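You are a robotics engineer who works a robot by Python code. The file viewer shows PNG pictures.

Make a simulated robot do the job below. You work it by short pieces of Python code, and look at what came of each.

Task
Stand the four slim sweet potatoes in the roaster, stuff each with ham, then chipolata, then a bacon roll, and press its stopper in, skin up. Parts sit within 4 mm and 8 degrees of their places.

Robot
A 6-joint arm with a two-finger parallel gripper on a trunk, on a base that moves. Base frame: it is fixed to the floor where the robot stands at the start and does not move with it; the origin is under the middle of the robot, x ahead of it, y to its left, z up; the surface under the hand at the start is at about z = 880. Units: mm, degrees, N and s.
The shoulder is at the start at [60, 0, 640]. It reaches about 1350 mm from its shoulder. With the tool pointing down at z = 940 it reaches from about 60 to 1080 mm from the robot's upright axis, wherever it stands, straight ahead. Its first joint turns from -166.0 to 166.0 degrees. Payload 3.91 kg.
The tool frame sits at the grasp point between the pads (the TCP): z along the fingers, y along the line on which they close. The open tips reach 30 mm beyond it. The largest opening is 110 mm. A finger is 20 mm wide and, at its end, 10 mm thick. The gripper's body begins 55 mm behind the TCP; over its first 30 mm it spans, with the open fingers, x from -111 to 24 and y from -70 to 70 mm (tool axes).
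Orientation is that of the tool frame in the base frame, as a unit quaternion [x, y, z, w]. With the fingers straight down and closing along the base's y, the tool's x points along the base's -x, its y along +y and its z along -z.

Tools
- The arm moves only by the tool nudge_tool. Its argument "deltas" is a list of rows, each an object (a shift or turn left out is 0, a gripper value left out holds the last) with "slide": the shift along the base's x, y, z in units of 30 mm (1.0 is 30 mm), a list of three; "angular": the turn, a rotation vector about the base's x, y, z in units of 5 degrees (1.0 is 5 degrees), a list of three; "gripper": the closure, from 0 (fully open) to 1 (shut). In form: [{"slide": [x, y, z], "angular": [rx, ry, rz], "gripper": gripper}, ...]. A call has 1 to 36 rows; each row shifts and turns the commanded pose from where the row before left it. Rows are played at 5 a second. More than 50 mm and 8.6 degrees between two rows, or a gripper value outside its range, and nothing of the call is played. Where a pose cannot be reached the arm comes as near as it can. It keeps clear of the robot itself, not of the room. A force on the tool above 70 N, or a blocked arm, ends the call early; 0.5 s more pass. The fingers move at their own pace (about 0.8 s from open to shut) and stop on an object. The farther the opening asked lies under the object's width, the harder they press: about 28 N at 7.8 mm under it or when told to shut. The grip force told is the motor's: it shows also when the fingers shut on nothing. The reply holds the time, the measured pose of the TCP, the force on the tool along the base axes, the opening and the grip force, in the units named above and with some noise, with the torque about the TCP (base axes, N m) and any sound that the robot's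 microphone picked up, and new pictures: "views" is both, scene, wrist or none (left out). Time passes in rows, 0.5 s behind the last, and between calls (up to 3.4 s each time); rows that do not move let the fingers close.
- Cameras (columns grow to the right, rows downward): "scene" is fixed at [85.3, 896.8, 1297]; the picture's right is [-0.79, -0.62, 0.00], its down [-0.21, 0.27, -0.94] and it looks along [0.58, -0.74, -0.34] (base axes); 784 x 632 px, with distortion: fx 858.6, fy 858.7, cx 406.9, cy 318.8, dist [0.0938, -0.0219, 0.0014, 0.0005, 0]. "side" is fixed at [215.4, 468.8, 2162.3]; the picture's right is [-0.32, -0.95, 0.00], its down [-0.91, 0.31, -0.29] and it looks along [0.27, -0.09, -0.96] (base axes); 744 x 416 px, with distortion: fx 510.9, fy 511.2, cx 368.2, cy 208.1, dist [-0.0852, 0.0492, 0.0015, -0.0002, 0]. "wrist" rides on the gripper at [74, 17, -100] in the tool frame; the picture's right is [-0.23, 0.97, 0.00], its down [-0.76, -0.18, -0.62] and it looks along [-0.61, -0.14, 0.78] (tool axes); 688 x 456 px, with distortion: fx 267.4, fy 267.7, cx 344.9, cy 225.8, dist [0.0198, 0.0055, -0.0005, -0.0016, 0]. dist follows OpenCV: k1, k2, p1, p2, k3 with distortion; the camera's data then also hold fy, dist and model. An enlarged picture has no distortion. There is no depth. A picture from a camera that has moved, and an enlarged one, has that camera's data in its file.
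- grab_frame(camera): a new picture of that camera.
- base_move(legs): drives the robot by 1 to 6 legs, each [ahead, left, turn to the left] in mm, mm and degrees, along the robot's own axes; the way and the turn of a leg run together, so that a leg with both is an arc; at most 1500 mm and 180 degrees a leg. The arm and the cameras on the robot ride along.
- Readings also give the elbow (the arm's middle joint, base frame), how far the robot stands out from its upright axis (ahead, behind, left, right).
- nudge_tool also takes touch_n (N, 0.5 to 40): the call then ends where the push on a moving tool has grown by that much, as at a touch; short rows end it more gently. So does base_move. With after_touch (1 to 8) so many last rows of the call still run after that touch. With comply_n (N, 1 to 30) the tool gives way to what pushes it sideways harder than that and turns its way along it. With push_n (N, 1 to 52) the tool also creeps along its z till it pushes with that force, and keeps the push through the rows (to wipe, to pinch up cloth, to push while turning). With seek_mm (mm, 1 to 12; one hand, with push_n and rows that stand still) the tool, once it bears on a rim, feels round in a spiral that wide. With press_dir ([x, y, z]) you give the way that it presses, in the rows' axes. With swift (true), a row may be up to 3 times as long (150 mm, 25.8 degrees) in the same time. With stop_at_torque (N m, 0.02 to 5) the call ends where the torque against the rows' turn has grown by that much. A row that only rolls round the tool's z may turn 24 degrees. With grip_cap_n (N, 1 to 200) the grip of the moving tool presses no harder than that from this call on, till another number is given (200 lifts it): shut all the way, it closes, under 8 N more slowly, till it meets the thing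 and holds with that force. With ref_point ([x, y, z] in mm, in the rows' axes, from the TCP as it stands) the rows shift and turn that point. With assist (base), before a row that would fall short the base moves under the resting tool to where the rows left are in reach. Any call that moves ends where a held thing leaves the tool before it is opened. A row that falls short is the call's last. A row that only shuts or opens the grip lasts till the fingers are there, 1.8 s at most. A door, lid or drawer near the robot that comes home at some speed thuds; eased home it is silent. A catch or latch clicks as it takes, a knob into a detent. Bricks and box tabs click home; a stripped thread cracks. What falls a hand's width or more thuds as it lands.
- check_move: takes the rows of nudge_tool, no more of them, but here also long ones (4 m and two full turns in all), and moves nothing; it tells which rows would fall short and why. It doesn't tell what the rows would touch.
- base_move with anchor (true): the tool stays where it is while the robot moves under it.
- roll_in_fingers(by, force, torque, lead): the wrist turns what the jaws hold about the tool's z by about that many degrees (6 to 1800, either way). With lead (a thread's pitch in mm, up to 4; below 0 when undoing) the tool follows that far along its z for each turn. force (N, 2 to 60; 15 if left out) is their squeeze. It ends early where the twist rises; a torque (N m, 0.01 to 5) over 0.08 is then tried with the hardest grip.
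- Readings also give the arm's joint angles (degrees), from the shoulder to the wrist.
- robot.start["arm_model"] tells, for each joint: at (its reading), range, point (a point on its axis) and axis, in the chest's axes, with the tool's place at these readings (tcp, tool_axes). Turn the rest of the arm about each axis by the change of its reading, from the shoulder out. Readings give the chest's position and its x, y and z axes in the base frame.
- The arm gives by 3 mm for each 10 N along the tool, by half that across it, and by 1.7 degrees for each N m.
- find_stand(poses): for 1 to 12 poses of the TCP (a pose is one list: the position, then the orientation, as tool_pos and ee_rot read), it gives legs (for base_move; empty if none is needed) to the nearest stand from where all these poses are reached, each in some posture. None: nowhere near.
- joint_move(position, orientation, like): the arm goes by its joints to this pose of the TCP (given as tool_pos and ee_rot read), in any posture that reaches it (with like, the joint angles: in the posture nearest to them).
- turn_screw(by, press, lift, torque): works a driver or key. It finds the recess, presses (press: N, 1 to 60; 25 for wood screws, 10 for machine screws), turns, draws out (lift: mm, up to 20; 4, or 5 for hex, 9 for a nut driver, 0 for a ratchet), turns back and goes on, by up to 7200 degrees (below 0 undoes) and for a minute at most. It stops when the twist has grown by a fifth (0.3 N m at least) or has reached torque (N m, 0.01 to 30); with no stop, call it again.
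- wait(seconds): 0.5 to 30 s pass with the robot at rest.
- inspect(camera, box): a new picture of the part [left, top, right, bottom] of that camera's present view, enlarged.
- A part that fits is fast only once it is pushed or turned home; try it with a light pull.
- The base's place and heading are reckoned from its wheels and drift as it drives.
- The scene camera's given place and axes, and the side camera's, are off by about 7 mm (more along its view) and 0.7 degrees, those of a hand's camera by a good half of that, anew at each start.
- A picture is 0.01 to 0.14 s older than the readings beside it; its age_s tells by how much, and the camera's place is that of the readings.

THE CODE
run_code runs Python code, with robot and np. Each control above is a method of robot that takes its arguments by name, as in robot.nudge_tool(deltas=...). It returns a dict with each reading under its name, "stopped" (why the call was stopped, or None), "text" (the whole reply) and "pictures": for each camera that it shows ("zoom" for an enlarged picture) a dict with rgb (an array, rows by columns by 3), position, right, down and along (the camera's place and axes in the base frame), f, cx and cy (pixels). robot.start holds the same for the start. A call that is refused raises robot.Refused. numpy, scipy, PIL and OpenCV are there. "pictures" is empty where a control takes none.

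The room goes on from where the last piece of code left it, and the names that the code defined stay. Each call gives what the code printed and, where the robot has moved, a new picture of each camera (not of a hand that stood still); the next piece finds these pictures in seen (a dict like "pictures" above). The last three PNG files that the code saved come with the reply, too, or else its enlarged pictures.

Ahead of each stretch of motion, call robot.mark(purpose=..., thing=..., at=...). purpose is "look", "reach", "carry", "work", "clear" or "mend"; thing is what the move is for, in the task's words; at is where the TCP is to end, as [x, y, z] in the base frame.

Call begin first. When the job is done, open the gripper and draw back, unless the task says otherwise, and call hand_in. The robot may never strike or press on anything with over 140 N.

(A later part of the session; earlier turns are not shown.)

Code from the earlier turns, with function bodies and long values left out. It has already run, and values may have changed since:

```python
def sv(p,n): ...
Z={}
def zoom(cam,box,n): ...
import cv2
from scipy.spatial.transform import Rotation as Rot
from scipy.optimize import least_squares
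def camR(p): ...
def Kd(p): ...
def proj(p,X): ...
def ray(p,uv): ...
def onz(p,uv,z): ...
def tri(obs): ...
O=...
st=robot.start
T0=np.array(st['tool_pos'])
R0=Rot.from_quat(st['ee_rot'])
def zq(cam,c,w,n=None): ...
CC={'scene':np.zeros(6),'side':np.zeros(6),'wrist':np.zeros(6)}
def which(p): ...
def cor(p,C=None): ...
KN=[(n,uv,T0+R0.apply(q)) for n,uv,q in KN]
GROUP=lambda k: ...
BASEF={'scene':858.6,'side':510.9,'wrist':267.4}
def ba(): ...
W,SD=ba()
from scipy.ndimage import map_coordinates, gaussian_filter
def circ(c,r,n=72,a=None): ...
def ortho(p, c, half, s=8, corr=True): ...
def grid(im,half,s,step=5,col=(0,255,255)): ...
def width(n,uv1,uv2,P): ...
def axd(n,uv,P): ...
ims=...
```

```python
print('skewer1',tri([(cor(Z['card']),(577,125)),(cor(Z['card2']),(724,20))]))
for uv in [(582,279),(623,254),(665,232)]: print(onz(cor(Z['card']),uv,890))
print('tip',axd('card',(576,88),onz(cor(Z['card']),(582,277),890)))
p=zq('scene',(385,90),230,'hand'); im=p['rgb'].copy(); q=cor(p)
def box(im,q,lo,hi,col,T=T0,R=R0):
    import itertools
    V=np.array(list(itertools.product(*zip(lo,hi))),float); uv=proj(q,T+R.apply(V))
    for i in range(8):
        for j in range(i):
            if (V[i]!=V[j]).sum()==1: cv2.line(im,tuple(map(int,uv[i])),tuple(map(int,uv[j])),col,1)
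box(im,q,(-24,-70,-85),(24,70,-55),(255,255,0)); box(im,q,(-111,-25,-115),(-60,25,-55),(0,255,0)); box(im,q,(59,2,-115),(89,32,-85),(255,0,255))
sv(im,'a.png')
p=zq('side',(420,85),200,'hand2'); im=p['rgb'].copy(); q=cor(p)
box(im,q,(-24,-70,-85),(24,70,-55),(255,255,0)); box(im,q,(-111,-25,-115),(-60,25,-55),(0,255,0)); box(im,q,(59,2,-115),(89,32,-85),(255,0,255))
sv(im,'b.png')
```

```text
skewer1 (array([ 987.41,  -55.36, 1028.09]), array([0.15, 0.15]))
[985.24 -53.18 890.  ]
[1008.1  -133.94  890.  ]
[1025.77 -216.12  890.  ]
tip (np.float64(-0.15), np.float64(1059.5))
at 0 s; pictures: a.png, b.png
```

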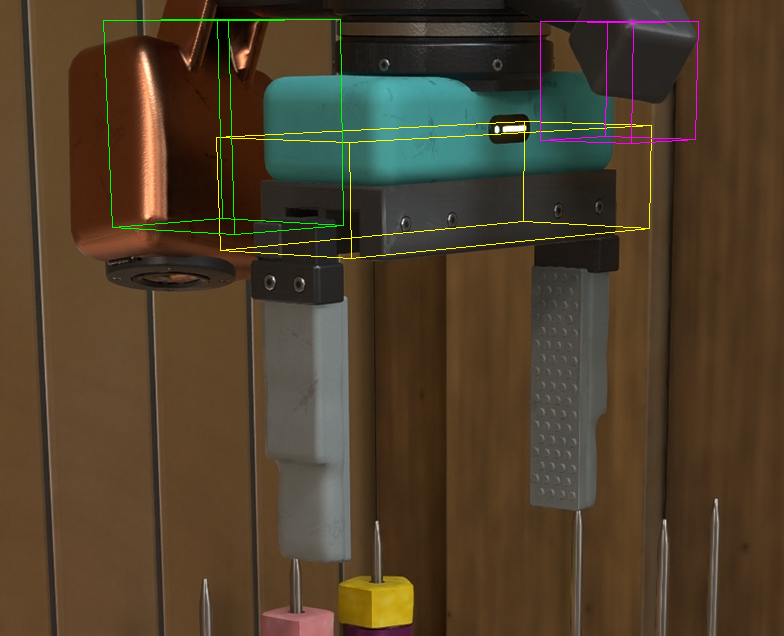

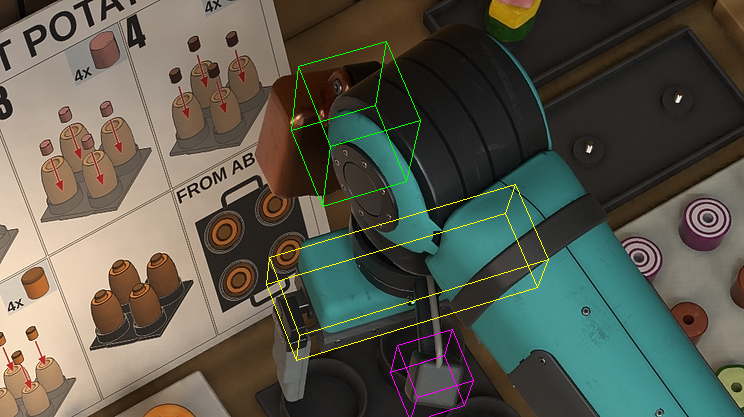

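```python
o,v=ray(cor(Z['hand']),(170,277)); X=o+v*(T0[1]-o[1])/v[1]; print('lens',R0.inv().apply(X-T0))
X,r=tri([(cor(Z['hand']),(150,256)),(cor(Z['hand2']),(274,195))]); print(R0.inv().apply(X-T0),r)
X,r=tri([(cor(Z['hand']),(75,243)),(cor(Z['hand2']),(256,152))]); print(R0.inv().apply(X-T0),r)
X,r=tri([(cor(Z['hand']),(72,45)),(cor(Z['hand2']),(266,80))]); print(R0.inv().apply(X-T0),r)
RD=Rot.from_quat([0,1,0,0])
def Ry(psi): return Rot.from_euler('z',psi,degrees=True)*RD
def boxpts(lo,hi,s):
    g=[np.linspace(a,b,max(2,int((b-a)/s)+1)) for a,b in zip(lo,hi)]
    P=np.array(np.meshgrid(*g)).reshape(3,-1).T
    return P[((P==np.array(lo))|(P==np.array(hi))).any(1)]
BODY=np.vstack([boxpts((-24,-70,-105),(24,70,-55),6),boxpts((-113,-42,-125),(-58,42,-45),6),boxpts((-108,-22,-45),(-62,22,-35),5),boxpts((55,-5,-135),(98,38,-92),6)])
def fingers(w):
    F=np.vstack([boxpts((-10,w/2,0),(10,w/2+10,30),2),boxpts((-10,w/2,-45),(10,w/2+15,4),3),boxpts((-12,w/2,-56),(12,w/2+17,-42),3)])
    return np.vstack([F,F*[1,-1,1]])
ZB=895.0
OB={k:[W[k][0],W[k][1],W[k][2],{'P':27.3,'S':11.5}.get(k[0],10.4)] for k in W if len(k)==2 and k[0] in 'PHCBS'}
for k in ['R1','R2','R3','R4']: OB[k]=[W[k][0],W[k][1],913,30.5]
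OB['post1']=[485.8,546.6,1015,5];OB['post2']=[616.2,577.3,1015,5]
def sdist(P,skip=()):
    best=(1e9,None)
    for k,(x,y,z,r) in OB.items():
        if k in skip: continue
        a=np.hypot(P[:,0]-x,P[:,1]-y)-r;b=P[:,2]-z
        d=np.where((a<0)&(b<0),np.maximum(a,b),np.hypot(np.maximum(a,0),np.maximum(b,0))).min()
        if d<best[0]: best=(round(float(d),1),k)
    n=P[:,0]*.974+P[:,1]*.227-839; t=-P[:,0]*.227+P[:,1]*.974; h=P[:,2]-892
    dn=-n*.863+h*.506; s=n*.506+h*.863
    e=np.hypot(np.maximum(0,np.maximum(-58-t,t-360)),np.maximum(0,np.maximum(-10-s,s-297)))
    d=np.where(e>0,np.hypot(e,np.maximum(dn,0)),dn).min()
    if d<best[0]: best=(round(float(d),1),'card')
    return best
def clear(T,psi,w,skip=()):
    R=Ry(psi); return sdist(T+R.apply(fingers(w)),skip),sdist(T+R.apply(BODY),skip)
save=dict(OB)
for i in '1234': OB['P'+i]=[W['R'+i][0],W['R'+i][1],981,27.3]
for G in 'HCBS':
    for i in '1234':
        k=G+i; T=np.r_[W[k][:2],W[k][2]-10+30]
        print(k,' '.join('%d:%.0f/%.0f'%(psi,*[c[0] for c in clear(T,psi,32,(k,))]) for psi in range(-130,131,10)))
    for i in '1234': OB.pop(G+i)
OB=save
for i in '1234':
    k='P'+i;T=np.r_[W[k][:2],958]
    print(k,' '.join('%d:%.0f/%.0f'%(psi,*[c[0] for c in clear(T,psi,72,(k,))]) for psi in range(-130,61,10)))
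```

```text
lens [-111.51   -0.22  -38.43]
[-77.01  45.82 -49.69] [1.46 1.46]
[-105.42   47.52  -52.05] [0.6 0.6]
[-111.13   41.1  -108.56] [1.84 1.84]
H1 -130:5/0 -120:4/8 -110:6/15 -100:6/21 -90:5/15 -80:4/11 -70:6/11 -60:9/11 -50:13/11 -40:17/11 -30:20/13 -20:22/8 -10:19/0 0:17/-2 10:19/-3 20:16/-5 30:11/-3 40:7/-2 50:5/0 60:4/8 70:6/9 80:6/3 90:5/-1 100:4/-2 110:6/-4 120:9/-3 130:13/-1
H2 -130:-0/54 -120:3/61 -110:6/55 -100:3/39 -90:-1/27 -80:-2/23 -70:-1/22 -60:-0/18 -50:-1/22 -40:-2/36 -30:-2/51 -20:-6/48 -10:-8/44 0:-7/46 10:-6/48 20:-7/46 30:-8/44 40:-5/47 50:-0/49 60:3/34 70:6/16 80:3/-2 90:-1/3 100:-2/5 110:-1/4 120:-0/-1 130:-1/13
H3 -130:14/48 -120:14/51 -110:12/50 -100:10/49 -90:9/49 -80:10/49 -70:11/49 -60:10/49 -50:9/35 -40:10/24 -30:12/16 -20:15/10 -10:14/8 0:14/8 10:15/12 20:14/10 30:13/8 40:13/8 50:14/12 60:14/18 70:12/28 80:10/40 90:9/40 100:10/42 110:11/47 120:10/46 130:9/40
H4 -130:-2/10 -120:0/15 -110:4/16 -100:8/15 -90:12/15 -80:12/17 -70:12/16 -60:11/10 -50:12/-3 -40:10/-14 -30:6/-23 -20:2/-28 -10:-1/-31 0:-2/-30 10:-2/-26 20:-1/-28 30:-1/-30 40:-2/-30 50:-2/-26 60:0/-20 70:4/-2 80:8/12 90:12/15 100:12/17 110:12/16 120:11/15 130:12/15
C1 -130:4/13 -120:3/10 -110:4/12 -100:7/16 -90:12/29 -80:15/41 -70:12/28 -60:8/16 -50:4/12 -40:1/12 -30:-1/12 -20:0/12 -10:1/15 0:0/24 10:-1/20 20:0/11 30:3/-0 40:4/-2 50:4/-1 60:3/-2 70:4/-2 80:7/5 90:12/14 100:15/3 110:12/-3 120:8/-3 130:4/-4
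C2 -130:4/46 -120:-0/36 -110:-5/33 -100:-7/31 -90:-6/26 -80:-5/30 -70:-6/43 -60:-7/33 -50:-6/28 -40:-1/27 -30:3/23 -20:6/25 -10:9/38 0:6/54 10:3/54 20:3/50 30:4/40 40:4/21 50:4/8 60:-0/13 70:-5/15 80:-7/14 90:-6/8 100:-5/18 110:-6/4 120:-7/8 130:-6/11
C3 -130:23/21 -120:26/3 -110:30/-1 -100:34/2 -90:37/4 -80:36/1 -70:33/-1 -60:30/7 -50:30/7 -40:27/2 -30:24/6 -20:21/23 -10:19/42 0:19/48 10:20/45 20:20/44 30:19/47 40:20/50 50:23/48 60:26/50 70:30/50 80:34/50 90:37/50 100:36/49 110:33/47 120:30/49 130:30/51
C4 -130:22/18 -120:20/27 -110:19/24 -100:19/22 -90:19/22 -80:20/24 -70:19/23 -60:19/18 -50:19/4 -40:20/-7 -30:21/-15 -20:23/-21 -10:26/-23 0:29/-23 10:31/-19 20:31/-21 30:28/-23 40:25/-23 50:22/-2 60:20/10 70:19/21 80:19/22 90:19/22 100:20/24 110:19/8 120:19/-3 130:19/-3
B1 -130:10/71 -120:6/66 -110:1/61 -100:-1/58 -90:-1/54 -80:-0/52 -70:0/50 -60:-1/45 -50:-2/48 -40:1/55 -30:5/55 -20:9/56 -10:13/58 0:15/57 10:13/55 20:14/52 30:15/50 40:13/50 50:10/50 60:6/50 70:1/35 80:-1/28 90:-1/32 100:-0/35 110:0/33 120:-1/28 130:-2/34
B2 -130:4/56 -120:6/55 -110:1/55 -100:-1/55 -90:-1/55 -80:-0/55 -70:0/53 -60:-1/52 -50:-2/47 -40:1/47 -30:5/55 -20:2/57 -10:1/57 0:2/56 10:3/60 20:2/66 30:1/64 40:2/60 50:4/57 60:6/54 70:1/53 80:-1/42 90:-1/30 100:-0/32 110:0/36 120:-1/36 130:-2/30
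B3 -130:13/75 -120:13/75 -110:15/75 -100:18/75 -90:22/70 -80:26/66 -70:26/70 -60:22/65 -50:18/62 -40:16/64 -30:14/62 -20:15/64 -10:16/59 0:15/59 10:13/59 20:14/58 30:15/61 40:15/58 50:13/56 60:13/52 70:15/50 80:18/50 90:22/50 100:26/50 110:26/50 120:22/51 130:18/55
B4 -130:13/17 -120:17/23 -110:14/24 -100:10/22 -90:6/22 -80:3/24 -70:3/23 -60:4/18 -50:4/4 -40:3/-7 -30:2/-15 -20:4/-21 -10:5/-23 0:5/-22 10:4/-18 20:4/-20 30:5/-23 40:8/-22 50:13/-19 60:17/-12 70:14/-3 80:10/9 90:6/22 100:3/24 110:3/23 120:4/22 130:4/23
S1 -130:75/36 -120:76/41 -110:79/50 -100:82/45 -90:87/48 -80:92/33 -70:97/23 -60:99/21 -50:96/20 -40:91/18 -30:86/24 -20:81/38 -10:78/47 0:76/39 10:75/36 20:76/39 30:77/34 40:76/26 50:75/32 60:76/34 70:79/32 80:82/25 90:87/8 100:92/-2 110:97/-4 120:99/-1 130:96/-4
S2 -130:34/-6 -120:33/-6 -110:33/-6 -100:35/-6 -90:38/-6 -80:41/-6 -70:37/-6 -60:32/-6 -50:28/-6 -40:25/-6 -30:25/-6 -20:26/-6 -10:27/4 0:25/4 10:25/10 20:26/14 30:28/14 40:32/14 50:34/14 60:33/14 70:33/14 80:35/15 90:38/22 100:41/31 110:37/28 120:32/20 130:28/15
S3 -130:54/52 -120:56/55 -110:55/50 -100:52/44 -90:48/47 -80:44/51 -70:41/49 -60:38/44 -50:37/40 -40:37/28 -30:38/20 -20:38/15 -10:37/12 0:37/13 10:39/17 20:42/15 30:46/12 40:50/13 50:54/16 60:56/23 70:55/32 80:52/44 90:48/55 100:44/57 110:41/59 120:38/57 130:37/58
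S4 -130:15/9 -120:13/15 -110:12/16 -100:11/14 -90:11/14 -80:12/16 -70:12/16 -60:11/10 -50:11/-4 -40:12/-15 -30:13/-23 -20:16/-29 -10:18/-31 0:22/-30 10:25/-26 20:24/-28 30:20/-31 40:17/-30 50:15/-27 60:13/-20 70:12/-11 80:11/1 90:11/14 100:12/16 110:12/16 120:11/14 130:11/15
P1 -130:19/56 -120:18/46 -110:19/39 -100:18/35 -90:19/34 -80:17/36 -70:16/36 -60:17/34 -50:16/34 -40:17/34 -30:21/25 -20:27/18 -10:34/8 0:38/8 10:38/8 20:36/8 30:30/8 40:24/8 50:19/11 60:18/8
P2 -130:17/18 -120:15/23 -110:13/34 -100:13/35 -90:13/34 -80:13/36 -70:13/36 -60:16/34 -50:16/34 -40:17/33 -30:17/25 -20:17/19 -10:14/17 0:10/18 10:10/22 20:11/20 30:10/17 40:12/18 50:17/21 60:15/28
P3 -130:20/11 -120:19/8 -110:18/8 -100:19/8 -90:18/8 -80:19/8 -70:20/13 -60:20/8 -50:19/8 -40:21/8 -30:17/8 -20:17/8 -10:17/18 0:16/22 10:19/28 20:21/22 30:20/18 40:21/12 50:20/8 60:19/8
P4 -130:23/8 -120:25/8 -110:24/8 -100:18/8 -90:15/8 -80:15/8 -70:15/8 -60:15/17 -50:16/19 -40:19/25 -30:17/28 -20:17/24 -10:17/15 0:16/14 10:19/17 20:23/17 30:23/14 40:23/16 50:23/25 60:25/18
at 0 s; pictures: none, as the robot has not moved
```

```python
from scipy.spatial import ConvexHull
BODY=np.vstack([boxpts((-24,-70,-105),(24,70,-55),6),boxpts((-113,-50,-125),(-72,50,-46),6),boxpts((-111,-20,-46),(-75,40,-37),5),boxpts((55,-5,-135),(98,38,-92),6)])
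# profiles: (dz from the top, radius)
PAR={'rP':20.0,'rh':12.75,'rR':30.3,'rH':10.2,'rC':10.3,'rB':10.3,'rS':11.4,'hH':19.6,'hC':20.,'hB':20.,'hS':24.8}
def prof(t,Q=None):
    Q=Q or PAR
    if t=='P': return np.array([[0,Q['rP']]])
    if t=='h': return np.array([[0,Q['rh']]])
    if t=='R': return np.array([[0,Q['rR']]])
    r,h=Q['r'+t],Q['h'+t]
    if t=='S': return np.array([[0,r-.3],[-.8,r+.1],[-2.5,r+.1],[-h+2.,r],[-h,r-1.2]])
    c={'H':.8,'C':.8,'B':1.1}[t]
    return np.array([[0,r-c],[-c,r],[-h+c,r],[-h,r-c]])
def rays(q,uv):
    K,d=Kd(q); n=(uv-K[:2,2])/[K[0,0],K[1,1]]
    return q['position'],np.c_[n,np.ones(len(n))]@camR(q)
def sres(q,uv,c,pr):
    o,v=rays(q,uv); z=c[2]+pr[:,0]; t=(z[None]-o[2])/v[:,2:3]
    dx=o[0]+t*v[:,0:1]-c[0];dy=o[1]+t*v[:,1:2]-c[1]; rr=np.hypot(dx,dy)
    if len(pr)>1:
        zz=np.unique(np.r_[pr[:,0],np.linspace(pr[0,0],pr[-1,0],40)]); r=np.interp(zz,pr[::-1,0],pr[::-1,1])
        t=(c[2]+zz[None]-o[2])/v[:,2:3]; dx=o[0]+t*v[:,0:1]-c[0];dy=o[1]+t*v[:,1:2]-c[1]; rr=np.hypot(dx,dy)
    else: r=pr[:,1]
    d=rr-r[None]; i=d.argmin(1); k=np.arange(len(i))
    sl=(dx[k,i]*v[:,0]+dy[k,i]*v[:,1])/rr[k,i]/v[:,2]
    return d[k,i]/np.sqrt(1+sl**2)
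def outline(q,c,pr,n=120):
    uv=np.vstack([proj(q,circ((c[0],c[1],c[2]+dz),r,90)) for dz,r in pr]); H=uv[ConvexHull(uv).vertices]; H=np.vstack([H,H[:1]])
    s=np.r_[0,np.cumsum(np.linalg.norm(np.diff(H,axis=0),axis=1))]; u=np.linspace(0,s[-1],n,endpoint=False)
    P=np.c_[np.interp(u,s,H[:,0]),np.interp(u,s,H[:,1])]; T=np.roll(P,-1,0)-np.roll(P,1,0); T/=np.linalg.norm(T,axis=1)[:,None]
    return P,np.c_[T[:,1],-T[:,0]]
def fit(p,c,t,mask=None,search=(3.,1.2,.6),freez=False):
    q=cor(p); c=np.array(c,float); ts=list(t)
    lab=cv2.cvtColor(np.ascontiguousarray(p['rgb']).astype(np.float32)/255,cv2.COLOR_RGB2Lab); 
    if ts[0] in 'HCBS': lab[...,0]*=.5
    lab=gaussian_filter(lab,(1.2,1.2,0)); Hh,Ww=lab.shape[:2]
    for sr in search:
        sc=q['f']/((c-q['position'])@q['along']); E=[]
        for t1 in ts:
            P,N=outline(q,c,prof(t1)); s=np.arange(-max(2,sr*sc),max(2,sr*sc)+.01,.5); G=P[:,None]+N[:,None]*s[None,:,None]
            V=np.stack([map_coordinates(lab[...,j],[G[...,1],G[...,0]],order=1,mode='nearest') for j in range(3)],-1)
            g=np.linalg.norm(np.gradient(gaussian_filter(V,(0,1,0),mode='nearest'),axis=1),axis=2); i=g.argmax(1); uv=P+N*s[i][:,None]
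            ok=(i>0)&(i<len(s)-1)&(uv[:,0]>2)&(uv[:,1]>2)&(uv[:,0]<Ww-3)&(uv[:,1]<Hh-5)
            if mask is not None: ok&=mask[np.clip(P[:,1].astype(int),0,Hh-1),np.clip(P[:,0].astype(int),0,Ww-1)]==0
            if ok.sum()>3: E.append((t1,uv[ok]))
        if not E: return None
        f=lambda x: np.concatenate([sres(q,uv,np.r_[x[:2],x[2] if freez else c[2]],prof(t1)) for t1,uv in E])
        s=least_squares(f,c[:3] if freez else c[:2],loss='cauchy',f_scale=sr/5); c[:len(s.x)]=s.x
    E=[(t1,uv[np.abs(sres(q,uv,c,prof(t1)))<.6]) for t1,uv in E]
    return {'p':p,'c':c,'E':E,'n':sum(len(e[1]) for e in E),'rms':float(np.median(np.abs(s.fun))),'t':t}
def show(fs,name,sz=260,cols=5):
    ims=[]
    for F in fs:
        im=F['p']['rgb'].copy();q=cor(F['p'])
        if F['t']=='R': im=np.clip(im*2.,0,255).astype(np.uint8)
        P=outline(q,F['c'],prof(F['t'][0]))[0]; m=(P.min(0)+P.max(0))/2; h=(P.max(0)-P.min(0)).max()*.7; k=sz/(2*h)
        M=np.array([[k,0,sz/2-k*m[0]],[0,k,sz/2-k*m[1]]]); im=cv2.warpAffine(im,M,(sz,sz),flags=cv2.INTER_CUBIC)
        for t1 in F['t']:
            for u in outline(q,F['c'],prof(t1),48)[0]: cv2.circle(im,tuple(np.round((M@np.r_[u,1])).astype(int).tolist()),1,(0,255,255),-1)
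        cv2.putText(im,F.get('k',''),(3,14),0,.5,(255,255,0),1); ims.append(im)
    cols=min(cols,len(ims))
    while len(ims)%cols: ims.append(ims[0]*0)
    sv(np.vstack([np.hstack(ims[i:i+cols]) for i in range(0,len(ims),cols)]),name)
S={'T':T0.copy(),'R':R0,'w':110.2,'fr':0}
def hull(m,uv):
    cv2.fillConvexPoly(m,cv2.convexHull(np.clip(uv,-2e4,2e4).astype(np.int32)),1)
def occl(p,c,skip=(),held=None):
    import itertools
    q=cor(p); m=np.zeros(p['rgb'].shape[:2],np.uint8); w=S['w']/2
    bx=[((-10.7,s*(w-.7),0),(10.7,s*(w+11),30.7)) for s in(1,-1)]+[((-10.7,s*(w-.7),-50),(10.7,s*(w+16.5),4)) for s in(1,-1)]+[((-20,-70,-60),(20,70,-55))]
    for lo,hi in bx: hull(m,proj(q,S['T']+S['R'].apply(np.array(list(itertools.product(*zip(lo,hi))),float))))
    if held is not None: hull(m,proj(q,np.vstack([circ(held[0],held[1]+1),circ(held[0]-[0,0,held[2]+.5],held[1]+1)])))
    d=np.linalg.norm(c[:2]-q['position'][:2])
    for k,(x,y,z,r) in OB.items():
        if k in skip or k[0]=='R' or z<c[2]-26: continue
        if np.hypot(x-q['position'][0],y-q['position'][1])<d:
            V=np.vstack([circ((x,y,z),21,24),circ((x,y,z-20),26,24),circ((x,y,z-45),28,24),circ((x,y,z-70),26,24),circ((x,y,z-90),20,24)]) if k[0] in 'PQ' else np.vstack([circ((x,y,z),r+.5,24),circ((x,y,ZB),r+.5,24)])
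            if c[2]>960 and z<1000: continue
            if ((V-q['position'])@q['along']).min()>20: hull(m,proj(q,V))
    return m
def look(cam,k,c,t,base=None,held=None,**kw):
    base=base or robot.grab_frame(camera=cam)['pictures'][cam]; q=cor(base); c=np.array(c,float)
    if (c-q['position'])@q['along']<40: return None
    P=outline(q,c,prof(t[0]))[0]; Hh,Ww=base['rgb'].shape[:2]; m=(P.min(0)+P.max(0))/2; e=P.max(0)-P.min(0)
    if not(3<m[0]<Ww-3 and 3<m[1]<Hh-3): return None
    p=zq(cam,m,min(Ww,max(Ww/6,e[0]*1.5,e[1]*1.5*Ww/Hh)))
    F=fit(p,c,t,occl(p,c,(k,),held),**kw)
    if F: F['k']=k;F['fr']=S['fr'];F['cam']=cam
    return F
TY=lambda k:{'P':'Ph','Q':'Ph'}.get(k[0],k[0])
def survey(cam,keys,nmin=45,**kw):
    base=robot.grab_frame(camera=cam)['pictures'][cam]; out=[]
    for k in keys:
        F=look(cam,k,W[k],TY(k),base,**kw)
        if F and F['n']>=nmin: out.append(F); print(cam,k,F['c'][:2],'d',(F['c']-W[k])[:2],F['n'],round(F['rms'],2))
    return out
ALL=[k for k in OB if len(k)==2]
for k in ['R1','R2','R3','R4']: W[k]=W[k]+[1.3,-.5,0]
FS={c:survey(c,ALL,search=(1.8,.9,.5)) for c in ['scene','side','wrist']}
for c in FS: show(FS[c],c+'_f.png',200,6)
```

```text
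scene P1 [595.86 279.01] d [ 0.19 -0.42] 240 0.11
scene P2 [711.87 311.79] d [ 0.14 -0.24] 240 0.09
scene P3 [617.97 394.68] d [-0.21  0.01] 240 0.08
scene P4 [639.61 487.84] d [ 0.51 -0.25] 240 0.14
scene H1 [506.84 491.76] d [ 1.43 -0.73] 112 0.24
scene H2 [509.79 425.79] d [ 0.51 -0.14] 120 0.12
scene H3 [683.   425.51] d [ 1.05 -0.44] 45 0.12
scene H4 [716.78 476.2 ] d [ 1.24 -0.8 ] 65 0.17
scene C1 [548.2  483.61] d [1.29 0.28] 61 0.12
scene C2 [573.13 451.49] d [0.66 0.02] 64 0.08
scene C3 [655.22 313.72] d [1.27 0.36] 71 0.1
scene C4 [703.25 507.86] d [ 3.46 -1.24] 85 0.12
scene B1 [514.19 395.84] d [ 0.44 -0.27] 99 0.14
scene B2 [549.54 405.75] d [ 0.58 -0.07] 102 0.14
scene B3 [543.18 353.46] d [ 0.56 -0.25] 107 0.16
scene S1 [542.21 444.15] d [ 1.41 -1.13] 120 0.14
scene S2 [667.31 252.9 ] d [ 1.01 -1.99] 84 0.15
scene S3 [692.93 372.24] d [ 0.71 -1.46] 73 0.1
scene R1 [651.92 169.38] d [0.07 0.54] 54 0.06
scene R2 [669.08  87.24] d [-0.39 -0.19] 120 0.08
scene R3 [733.76 186.06] d [-0.37 -0.42] 94 0.06
scene R4 [751.3  104.07] d [ 0.6  -0.88] 105 0.19
side P1 [596.15 278.66] d [ 0.47 -0.76] 239 0.19
side P2 [712.06 311.68] d [ 0.34 -0.34] 228 0.2
side P3 [618.38 394.61] d [ 0.2  -0.06] 238 0.21
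side P4 [639.91 488.14] d [0.81 0.05] 234 0.21
side H1 [505.24 493.27] d [-0.17  0.78] 90 0.19
side H2 [509.34 426.72] d [0.06 0.79] 115 0.22
side H3 [682.31 426.36] d [0.36 0.4 ] 92 0.24
side H4 [716.36 477.5 ] d [0.82 0.5 ] 103 0.33
side C1 [547.48 484.25] d [0.56 0.92] 120 0.16
side C2 [573.42 451.56] d [0.95 0.1 ] 118 0.21
side C3 [655.29 313.44] d [1.34 0.08] 118 0.22
side C4 [700.32 509.61] d [0.52 0.51] 119 0.23
side B1 [514.1  396.13] d [0.34 0.02] 120 0.21
side B2 [549.29 406.19] d [0.33 0.37] 120 0.22
side B3 [542.99 353.78] d [0.36 0.07] 120 0.21
side B4 [725.18 399.63] d [-0.11  0.34] 116 0.25
side S1 [541.6  445.61] d [0.8  0.33] 120 0.21
side S2 [666.06 254.57] d [-0.24 -0.33] 120 0.18
side S3 [692.83 373.25] d [ 0.61 -0.44] 120 0.22
side S4 [728.83 442.48] d [1.23 0.37] 120 0.21
side R1 [651.65 168.88] d [-0.2   0.05] 109 0.23
side R2 [669.12  86.81] d [-0.35 -0.63] 114 0.24
side R3 [733.38 185.59] d [-0.75 -0.89] 88 0.22
side R4 [750.4  103.35] d [-0.29 -1.6 ] 85 0.23
wrist P1 [596.59 278.77] d [ 0.91 -0.65] 170 0.24
wrist P2 [712.91 311.86] d [ 1.18 -0.17] 167 0.11
wrist H3 [683.22 426.88] d [1.27 0.92] 120 0.22
wrist H4 [716.88 477.99] d [1.35 0.98] 120 0.19
wrist C3 [655.67 314.17] d [1.72 0.82] 120 0.1
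wrist C4 [700.97 510.24] d [1.17 1.14] 120 0.19
wrist B4 [726.28 400.71] d [0.99 1.41] 120 0.17
wrist S2 [666.84 254.91] d [0.54 0.02] 120 0.14
wrist S3 [692.89 374.11] d [0.67 0.42] 120 0.13
wrist S4 [729.12 443.66] d [1.51 1.55] 120 0.11
wrist R1 [652.44 169.1 ] d [0.58 0.26] 110 0.23
wrist R2 [669.76  87.08] d [ 0.29 -0.35] 110 0.14
wrist R3 [734.36 186.17] d [ 0.23 -0.31] 113 0.14
wrist R4 [751.98 104.01] d [ 1.28 -0.94] 113 0.2
at 0 s; pictures: scene_f.png, side_f.png, wrist_f.png
```

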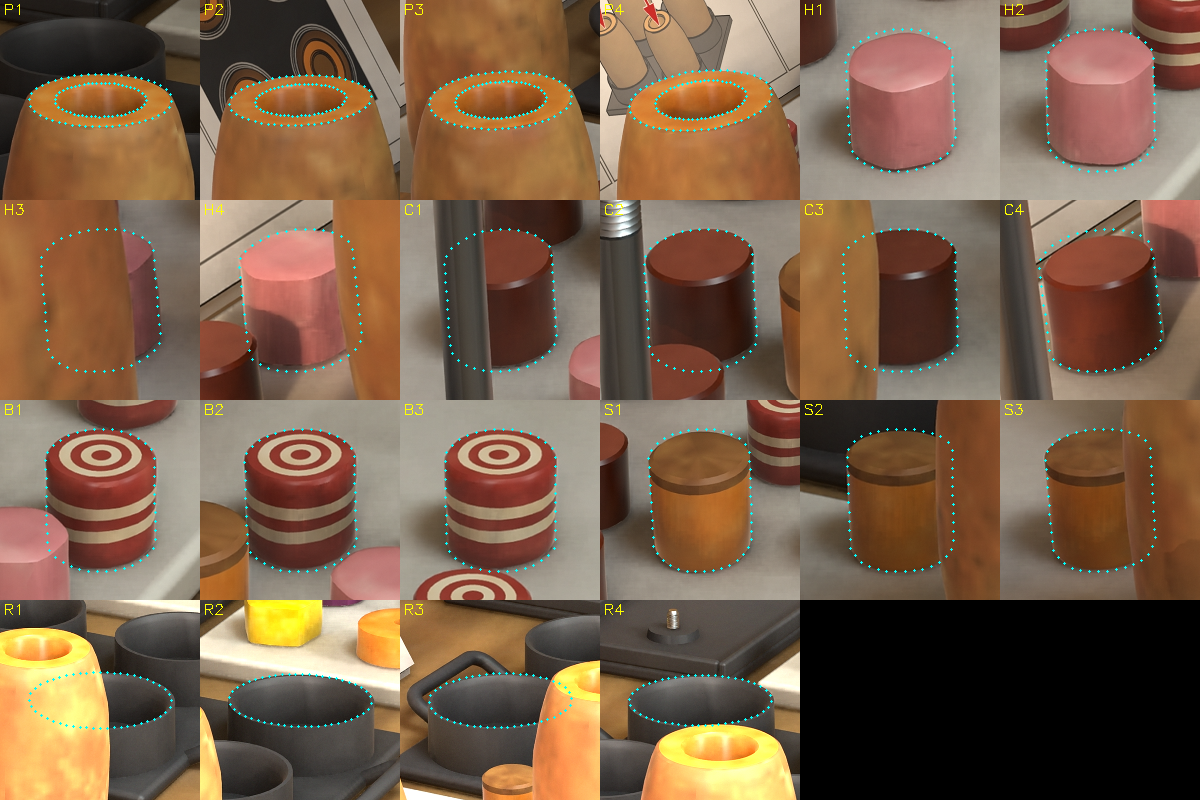

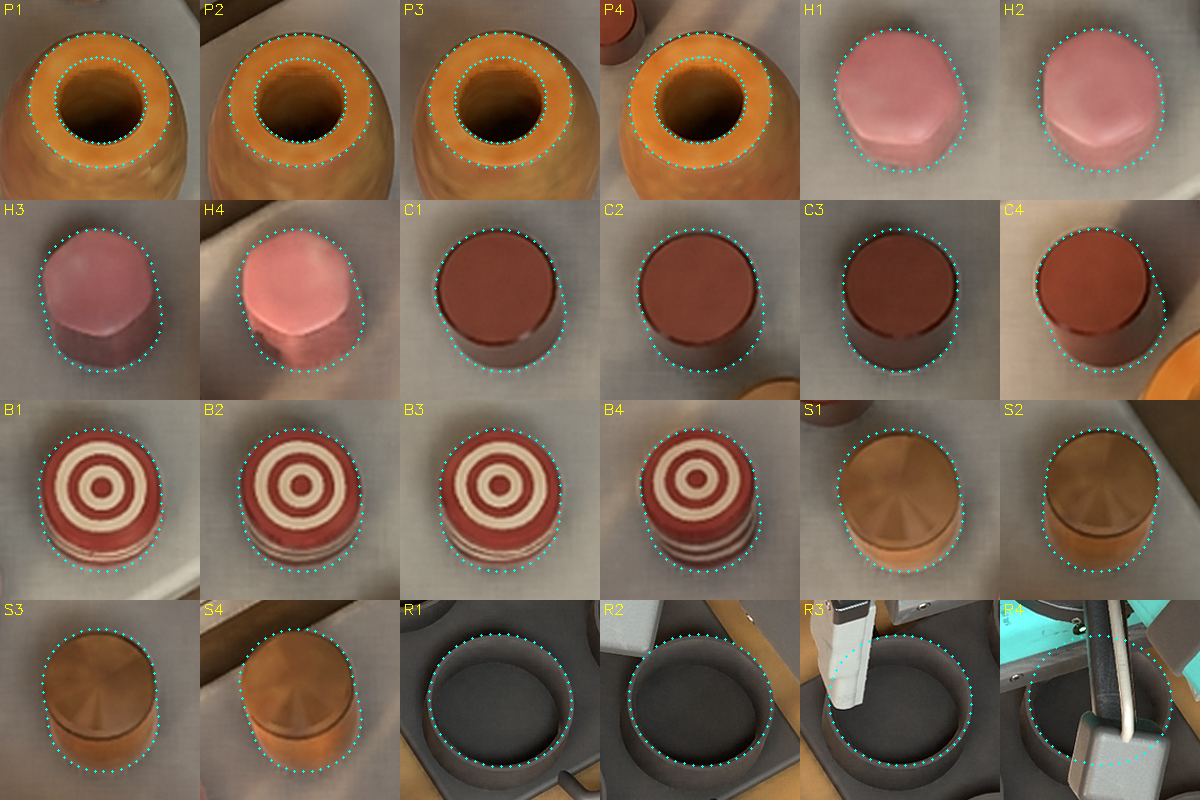

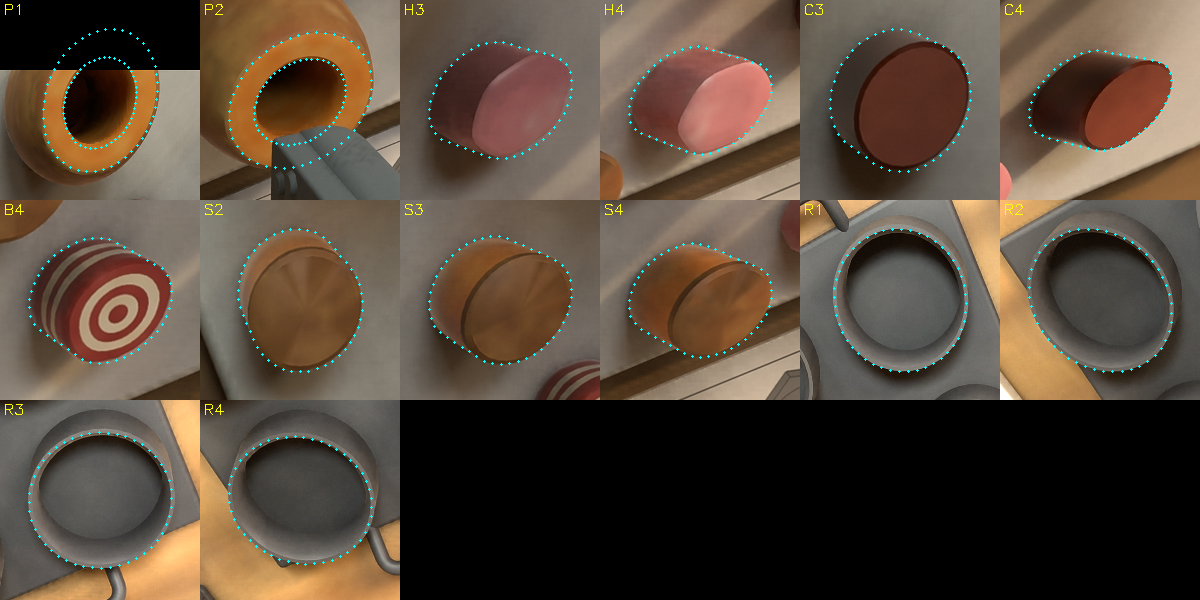

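```python
PAR.update({'hH':18.4,'hC':18.8,'hB':19.,'hS':24.,'rH':10.0,'rC':10.1,'rB':10.2,'rS':11.3})
def upd(r):
    S['T']=np.array(r['tool_pos'],float);S['R']=Rot.from_quat(r['ee_rot']);S['w']=r['gripper_width'];S['fr']+=1;S['r']=r
    e=(S['R']*S['cR'].inv()).as_rotvec(degrees=True)
    print('t',r['clock'],'T',S['T'],'err',S['T']-S['cT'],e,'w',r['gripper_width'],'gf',r['grasp_force'],'F',r['force'],'stop',r['stopped'],[l for l in r['text'].split('\n') if 'sound' in l.lower() or 'heard' in l.lower()])
    return r
S['cT']=T0.copy();S['cR']=RD;S['psi']=0.;S['g']=0.
G=lambda w: float(np.clip(1-w/110.,0,1))
def curve(pts,rad):
    pts=[np.array(p,float) for p in pts]; out=[pts[0]]
    for i in range(1,len(pts)-1):
        a,b,c=pts[i-1:i+2]; la=np.linalg.norm(b-a);lc=np.linalg.norm(c-b); r=rad[i-1] if np.ndim(rad) else rad
        p=b+(a-b)/la*min(r,la*(1 if i==1 else .5)); q=b+(c-b)/lc*min(r,lc*(1 if i==len(pts)-2 else .5))
        out+=[(1-t)**2*p+2*t*(1-t)*b+t*t*q for t in np.linspace(0,1,15)]
    out=np.array(out+[pts[-1]]); s=np.r_[0,np.cumsum(np.linalg.norm(np.diff(out,axis=0),axis=1))]
    u=np.linspace(0,s[-1],max(20,int(s[-1]))); return np.c_[[np.interp(u,s,out[:,j]) for j in range(3)]].T,u
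def plan(start,pts,psi=None,w=None,vmax=200.,acc=450.,rad=30,turn=(0,0),wfrom=0.):
    p0,psi0,g0=start; psi=psi0 if psi is None else psi; g1=g0 if w is None else G(w)
    P,u=curve([p0]+list(pts),rad); L=u[-1]; ds=max(u[1],1e-6)
    f=np.clip((u-turn[0])/max(1e-6,L-turn[0]-turn[1]),0,1); ps=psi0+(psi-psi0)*f
    v=np.minimum(vmax,40/np.maximum(1e-6,np.abs(np.gradient(ps,ds))))
    k=np.linalg.norm(gaussian_filter(np.gradient(np.gradient(P,ds,axis=0),ds,axis=0),(3,0)),axis=1); v=np.minimum(v,np.sqrt(500/np.maximum(k,1e-9)))
    v[0]=v[-1]=3
    for i in range(1,len(v)): v[i]=min(v[i],np.sqrt(v[i-1]**2+2*acc*ds))
    for i in range(len(v)-2,-1,-1): v[i]=min(v[i],np.sqrt(v[i+1]**2+2*acc*.6*ds))
    t=np.r_[0,np.cumsum(2*ds/(v[1:]+v[:-1]))]; n=max(1,int(np.ceil(t[-1]/.2))); tt=np.linspace(0,t[-1],n+1)[1:]
    return [(np.array([np.interp(x,t,P[:,j]) for j in range(3)]),float(np.interp(x,t,ps)),g1 if np.interp(x,t,u)>=wfrom else g0) for x in tt]
cur=lambda:(S['cT'].copy(),S['psi'],S['g'])
def rows(seq):
    p,a,_=cur(); out=[]
    for q,b,g in seq:
        out.append({'slide':((q-p)/30).tolist(),'angular':[0,0,(b-a)/5],'gripper':g}); p,a=q,b
    return out
def play(seq,**kw):
    r=robot.nudge_tool(deltas=rows(seq),**kw); S['cT'],S['psi'],S['g']=seq[-1][0].copy(),seq[-1][1],seq[-1][2]; S['cR']=Ry(S['psi']); return upd(r)
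def sweep(seq,skip=(),held=None,start=None,wmin=0):
    prev=start or cur(); b=[(1e9,None)]*3
    for q in seq:
        for f in (.33,.67,1):
            T=prev[0]+(q[0]-prev[0])*f; a=prev[1]+(q[1]-prev[1])*f; c=list(clear(T,a,max(wmin,110*(1-q[2])),skip))
            c.append(sdist(np.vstack([circ(T+[0,0,dz],r,24) for dz,r in held]),skip) if held else (1e9,None))
            b=[min(x,y,key=lambda e:e[0]) for x,y in zip(b,c)]
        prev=q
    return b
tgt=np.array([596.2,279,1030.])
seq=plan(cur(),[tgt+[0,0,45],tgt],-33,76,rad=45,turn=(0,10))
print(len(seq),sweep(seq),robot.check_move(deltas=rows(seq))['text'])
robot.mark(purpose='reach',thing='sweet potato',at=[596.2,279,958])
r=play(seq)
F1=survey('wrist',ALL);show(F1,'a.png',200,6)
```

```text
8 [(18.3, 'P1'), (85.1, 'P2'), (1000000000.0, None)] every row is in reach
t 3.0 T [ 595.   278.2 1030.5] err [-1.2 -0.8  0.5] [0.   0.   0.01] w 76.1 gf 0.0 F [0.8, 0.1, 0.3] stop None []
wrist P1 [594.52 277.81] d [-1.15 -1.61] 236 0.25
wrist P3 [615.99 393.02] d [-2.19 -1.64] 148 0.2
wrist C3 [653.25 312.71] d [-0.69 -0.64] 84 0.02
wrist B4 [722.83 398.44] d [-2.46 -0.85] 120 0.14
wrist S2 [664.6  253.85] d [-1.7  -1.05] 85 0.1
wrist S3 [690.29 372.18] d [-1.93 -1.52] 120 0.04
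wrist S4 [725.8  440.85] d [-1.81 -1.27] 120 0.07
wrist R1 [650.38 168.31] d [-1.48 -0.53] 105 0.16
wrist R2 [667.37  88.03] d [-2.1  0.6] 73 0.11
wrist R3 [732.37 185.6 ] d [-1.76 -0.87] 115 0.24
at 3 s; pictures: scene, wrist, side, a.png
```

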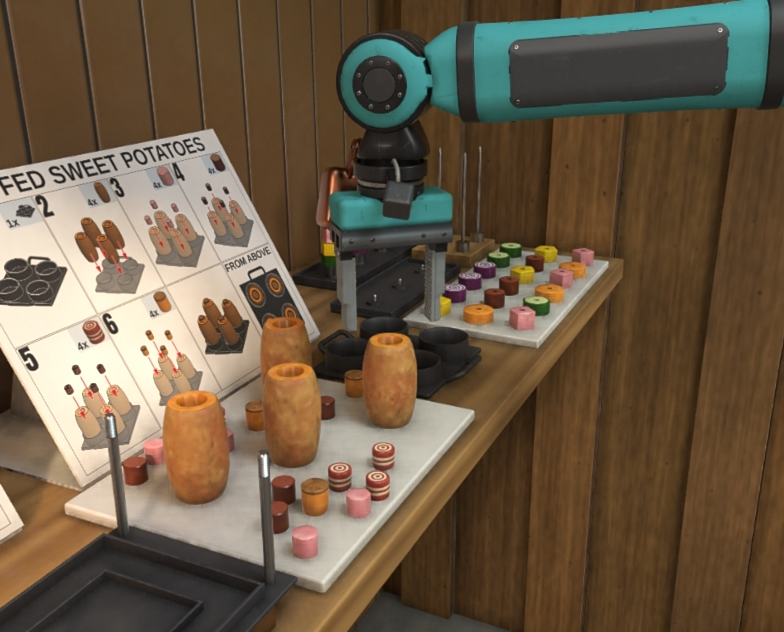

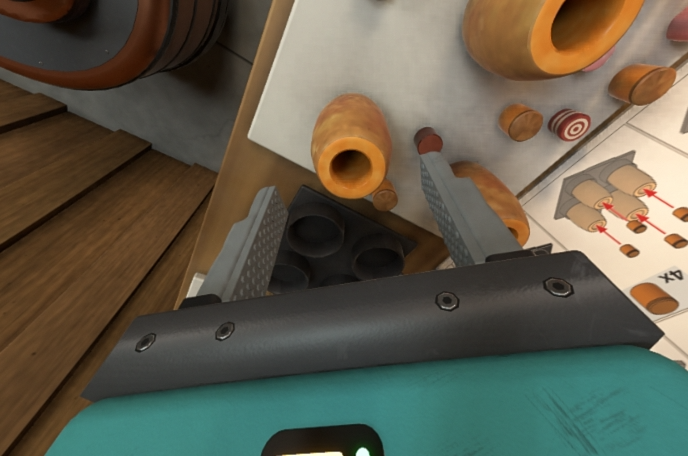

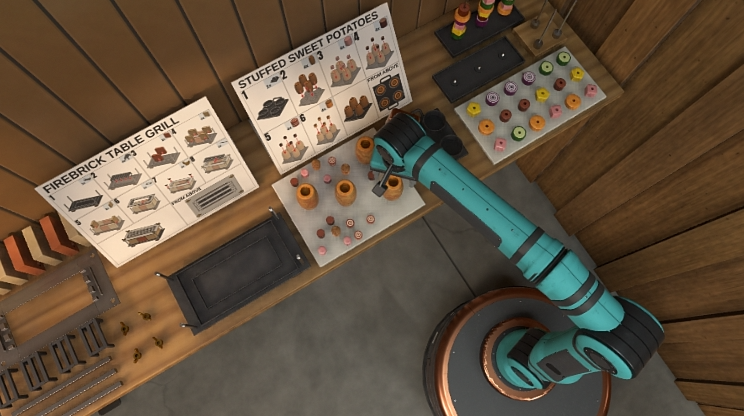

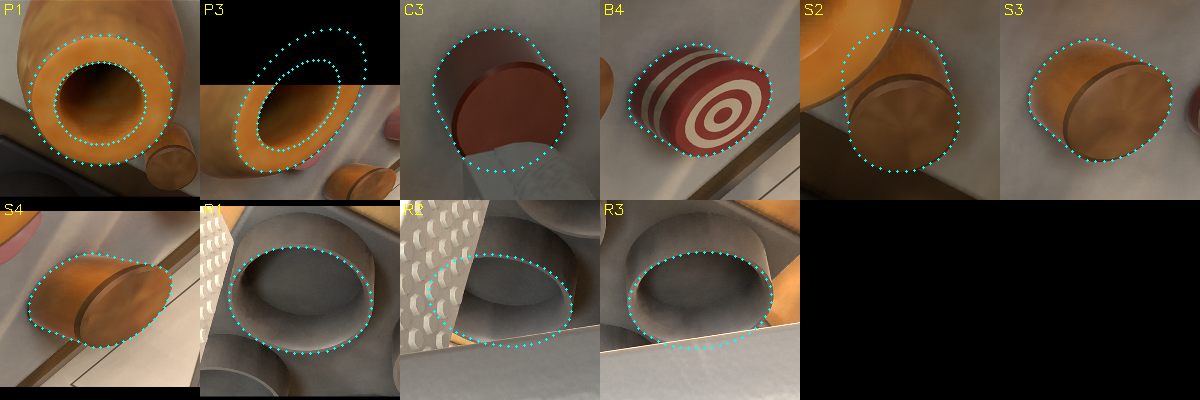

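```python
T1,R1=S['T'].copy(),S['R']
sv(zq('scene',(392,295),131,'sg1'),'a.png')
sv(zq('wrist',(280,205),115,'wl1'),'b.png')
sv(zq('wrist',(425,175),115,'wr1'),'c.png')
for n in ['sg1','wl1','wr1']:
    print(n,Z[n]['position'],R1.inv().apply(Z[n]['position']-T1))
    for q in [(10,38,30),(-10,38,30),(10,-38,30),(-10,-38,30)]:
        print(q,proj(cor(Z[n]),T1+R1.apply(q))[0])
print(R0.inv().apply(Z['wl']['position']-T0)); print(r['text'])
```

```text
sg1 [  85.3  896.8 1297. ] [ 764.35  241.3  -266.5 ]
(10, 38, 30) [182.99 550.4 ]
(-10, 38, 30) [150.73 508.56]
(10, -38, 30) [625.97 497.42]
(-10, -38, 30) [585.49 457.75]
wl1 [ 543.   330.6 1131.8] [  72.15   15.63 -101.3 ]
(10, 38, 30) [1186.42  -86.89]
(-10, 38, 30) [1196.78  114.23]
(10, -38, 30) [340.12  92.75]
(-10, -38, 30) [416.56 265.46]
wr1 [ 543.   330.6 1131.8] [  72.15   15.63 -101.3 ]
(10, 38, 30) [336.59  88.67]
(-10, 38, 30) [346.96 289.99]
(10, -38, 30) [-510.57  268.49]
(-10, -38, 30) [-434.05  441.38]
[  73.47   17.85 -101.05]
clock: 3.0
tool_pos: [595.0, 278.2, 1030.5]
ee_rot: [0.284, 0.959, 0.0, 0.0]
force: [0.8, 0.1, 0.3]
moment: [-0.05, 0.0, 0.04]
gripper_width: 76.1
grasp_force: 0.0
joint angles: [-27.5, 0.4, 0.0, 94.0, 0.0, 85.5, 60.5]
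elbow: [103.1, 20.9, 1230.6]
joints allow a turn about the tool's z of: [110.0, -230.0]
robot x, y, heading: [-2.0, 0.9, 0.0]
stands out: [717.0, 305.0, 358.0, 305.0]
chest position: [61.9, -0.3, 639.6]
chest axes: [[1.0, 0.0, -0.0028], [0.0, 1.0, -0.001], [0.0028, 0.001, 1.0]]
at 3 s; pictures: a.png, b.png, c.png
```

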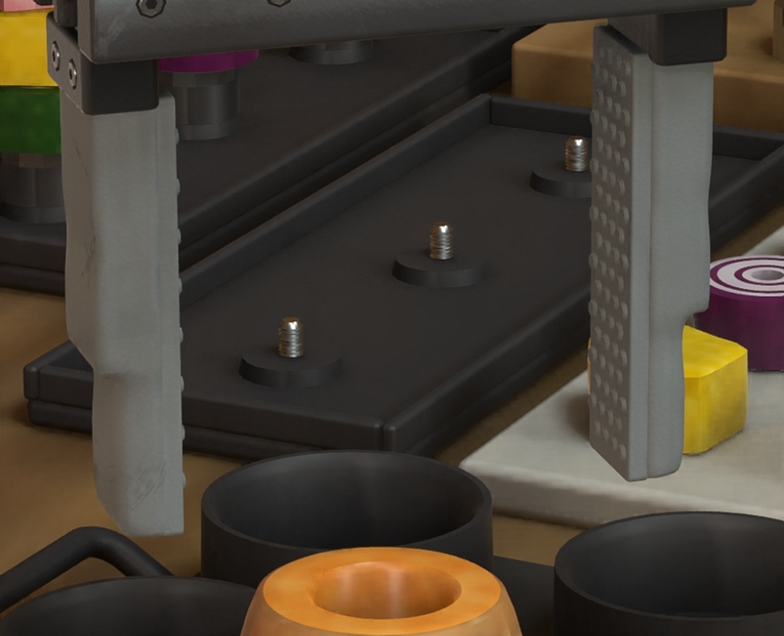

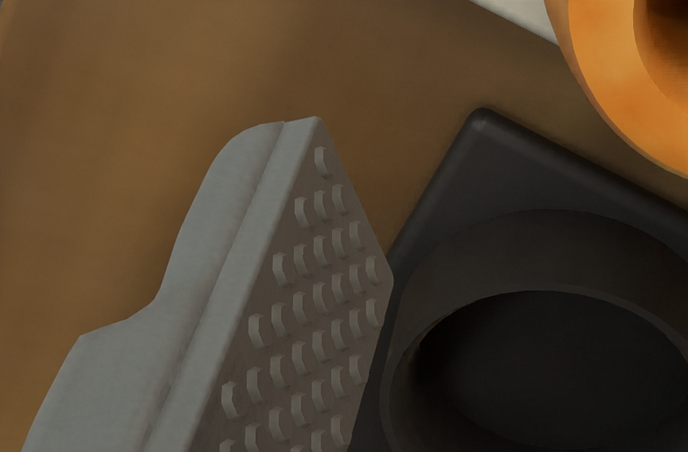

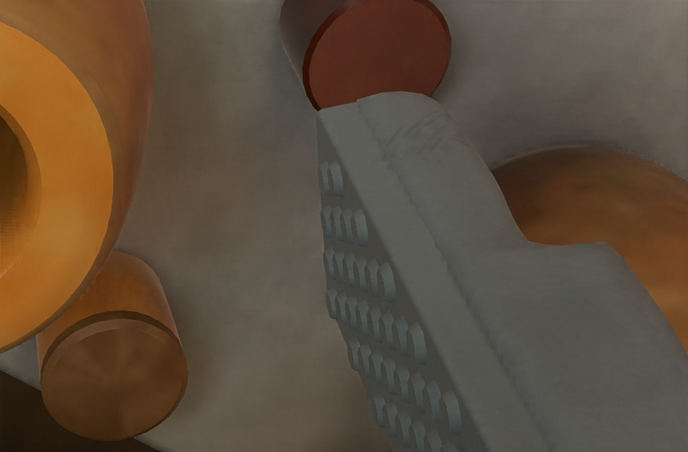

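```python
np.set_printoptions(precision=4)
for i in range(4):
    g=robot.grab_frame(camera='wrist'); p=g['pictures']['wrist']; print(list(g.keys()),p['position'],p['right'],p['along'],p['age_s'])
print(g['text'])
print(seen['wrist']['position'],seen['wrist']['along'])
print(R0.inv().apply(camR(Z['wl'])),R1.inv().apply(camR(Z['wl1'])),Ry(-33).inv().apply(camR(Z['wl1'])),RD.inv().apply(camR(Z['wl'])),sep='\n')
print([F['p']['position'] for F in F1][:3])
np.set_printoptions(precision=2)
```

```text
['stopped', 'text', 'taken', 'pictures'] [ 543.   330.6 1131.8] [ 0.7195  0.6945 -0.0008] [ 0.4332 -0.4496 -0.7812] 0.127
['stopped', 'text', 'taken', 'pictures'] [ 543.   330.6 1131.8] [ 0.7195  0.6945 -0.0008] [ 0.4332 -0.4496 -0.7812] 0.127
['stopped', 'text', 'taken', 'pictures'] [ 543.   330.6 1131.8] [ 0.7195  0.6945 -0.0008] [ 0.4332 -0.4496 -0.7812] 0.127
['stopped', 'text', 'taken', 'pictures'] [ 543.   330.6 1131.8] [ 0.7195  0.6945 -0.0008] [ 0.4332 -0.4496 -0.7812] 0.127
taken
[ 543.   330.6 1131.8] [ 0.4332 -0.4496 -0.7812]
[[-0.229   0.9734 -0.0007]
 [-0.7599 -0.1793 -0.6248]
 [-0.6083 -0.1426  0.7808]]
[[-0.2253  0.9743  0.0008]
 [-0.7612 -0.1755 -0.6243]
 [-0.6081 -0.1412  0.7812]]
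[[-0.2252  0.9743  0.0008]
 [-0.7612 -0.1754 -0.6243]
 [-0.6081 -0.1411  0.7812]]
[[-0.2271  0.9739 -0.0003]
 [-0.7615 -0.1778 -0.6233]
 [-0.607  -0.1413  0.782 ]]
[array([ 543. ,  330.6, 1131.8]), array([ 543. ,  330.6, 1131.8]), array([ 543. ,  330.6, 1131.8])]
at 3 s; pictures: none, as the robot has not moved
```

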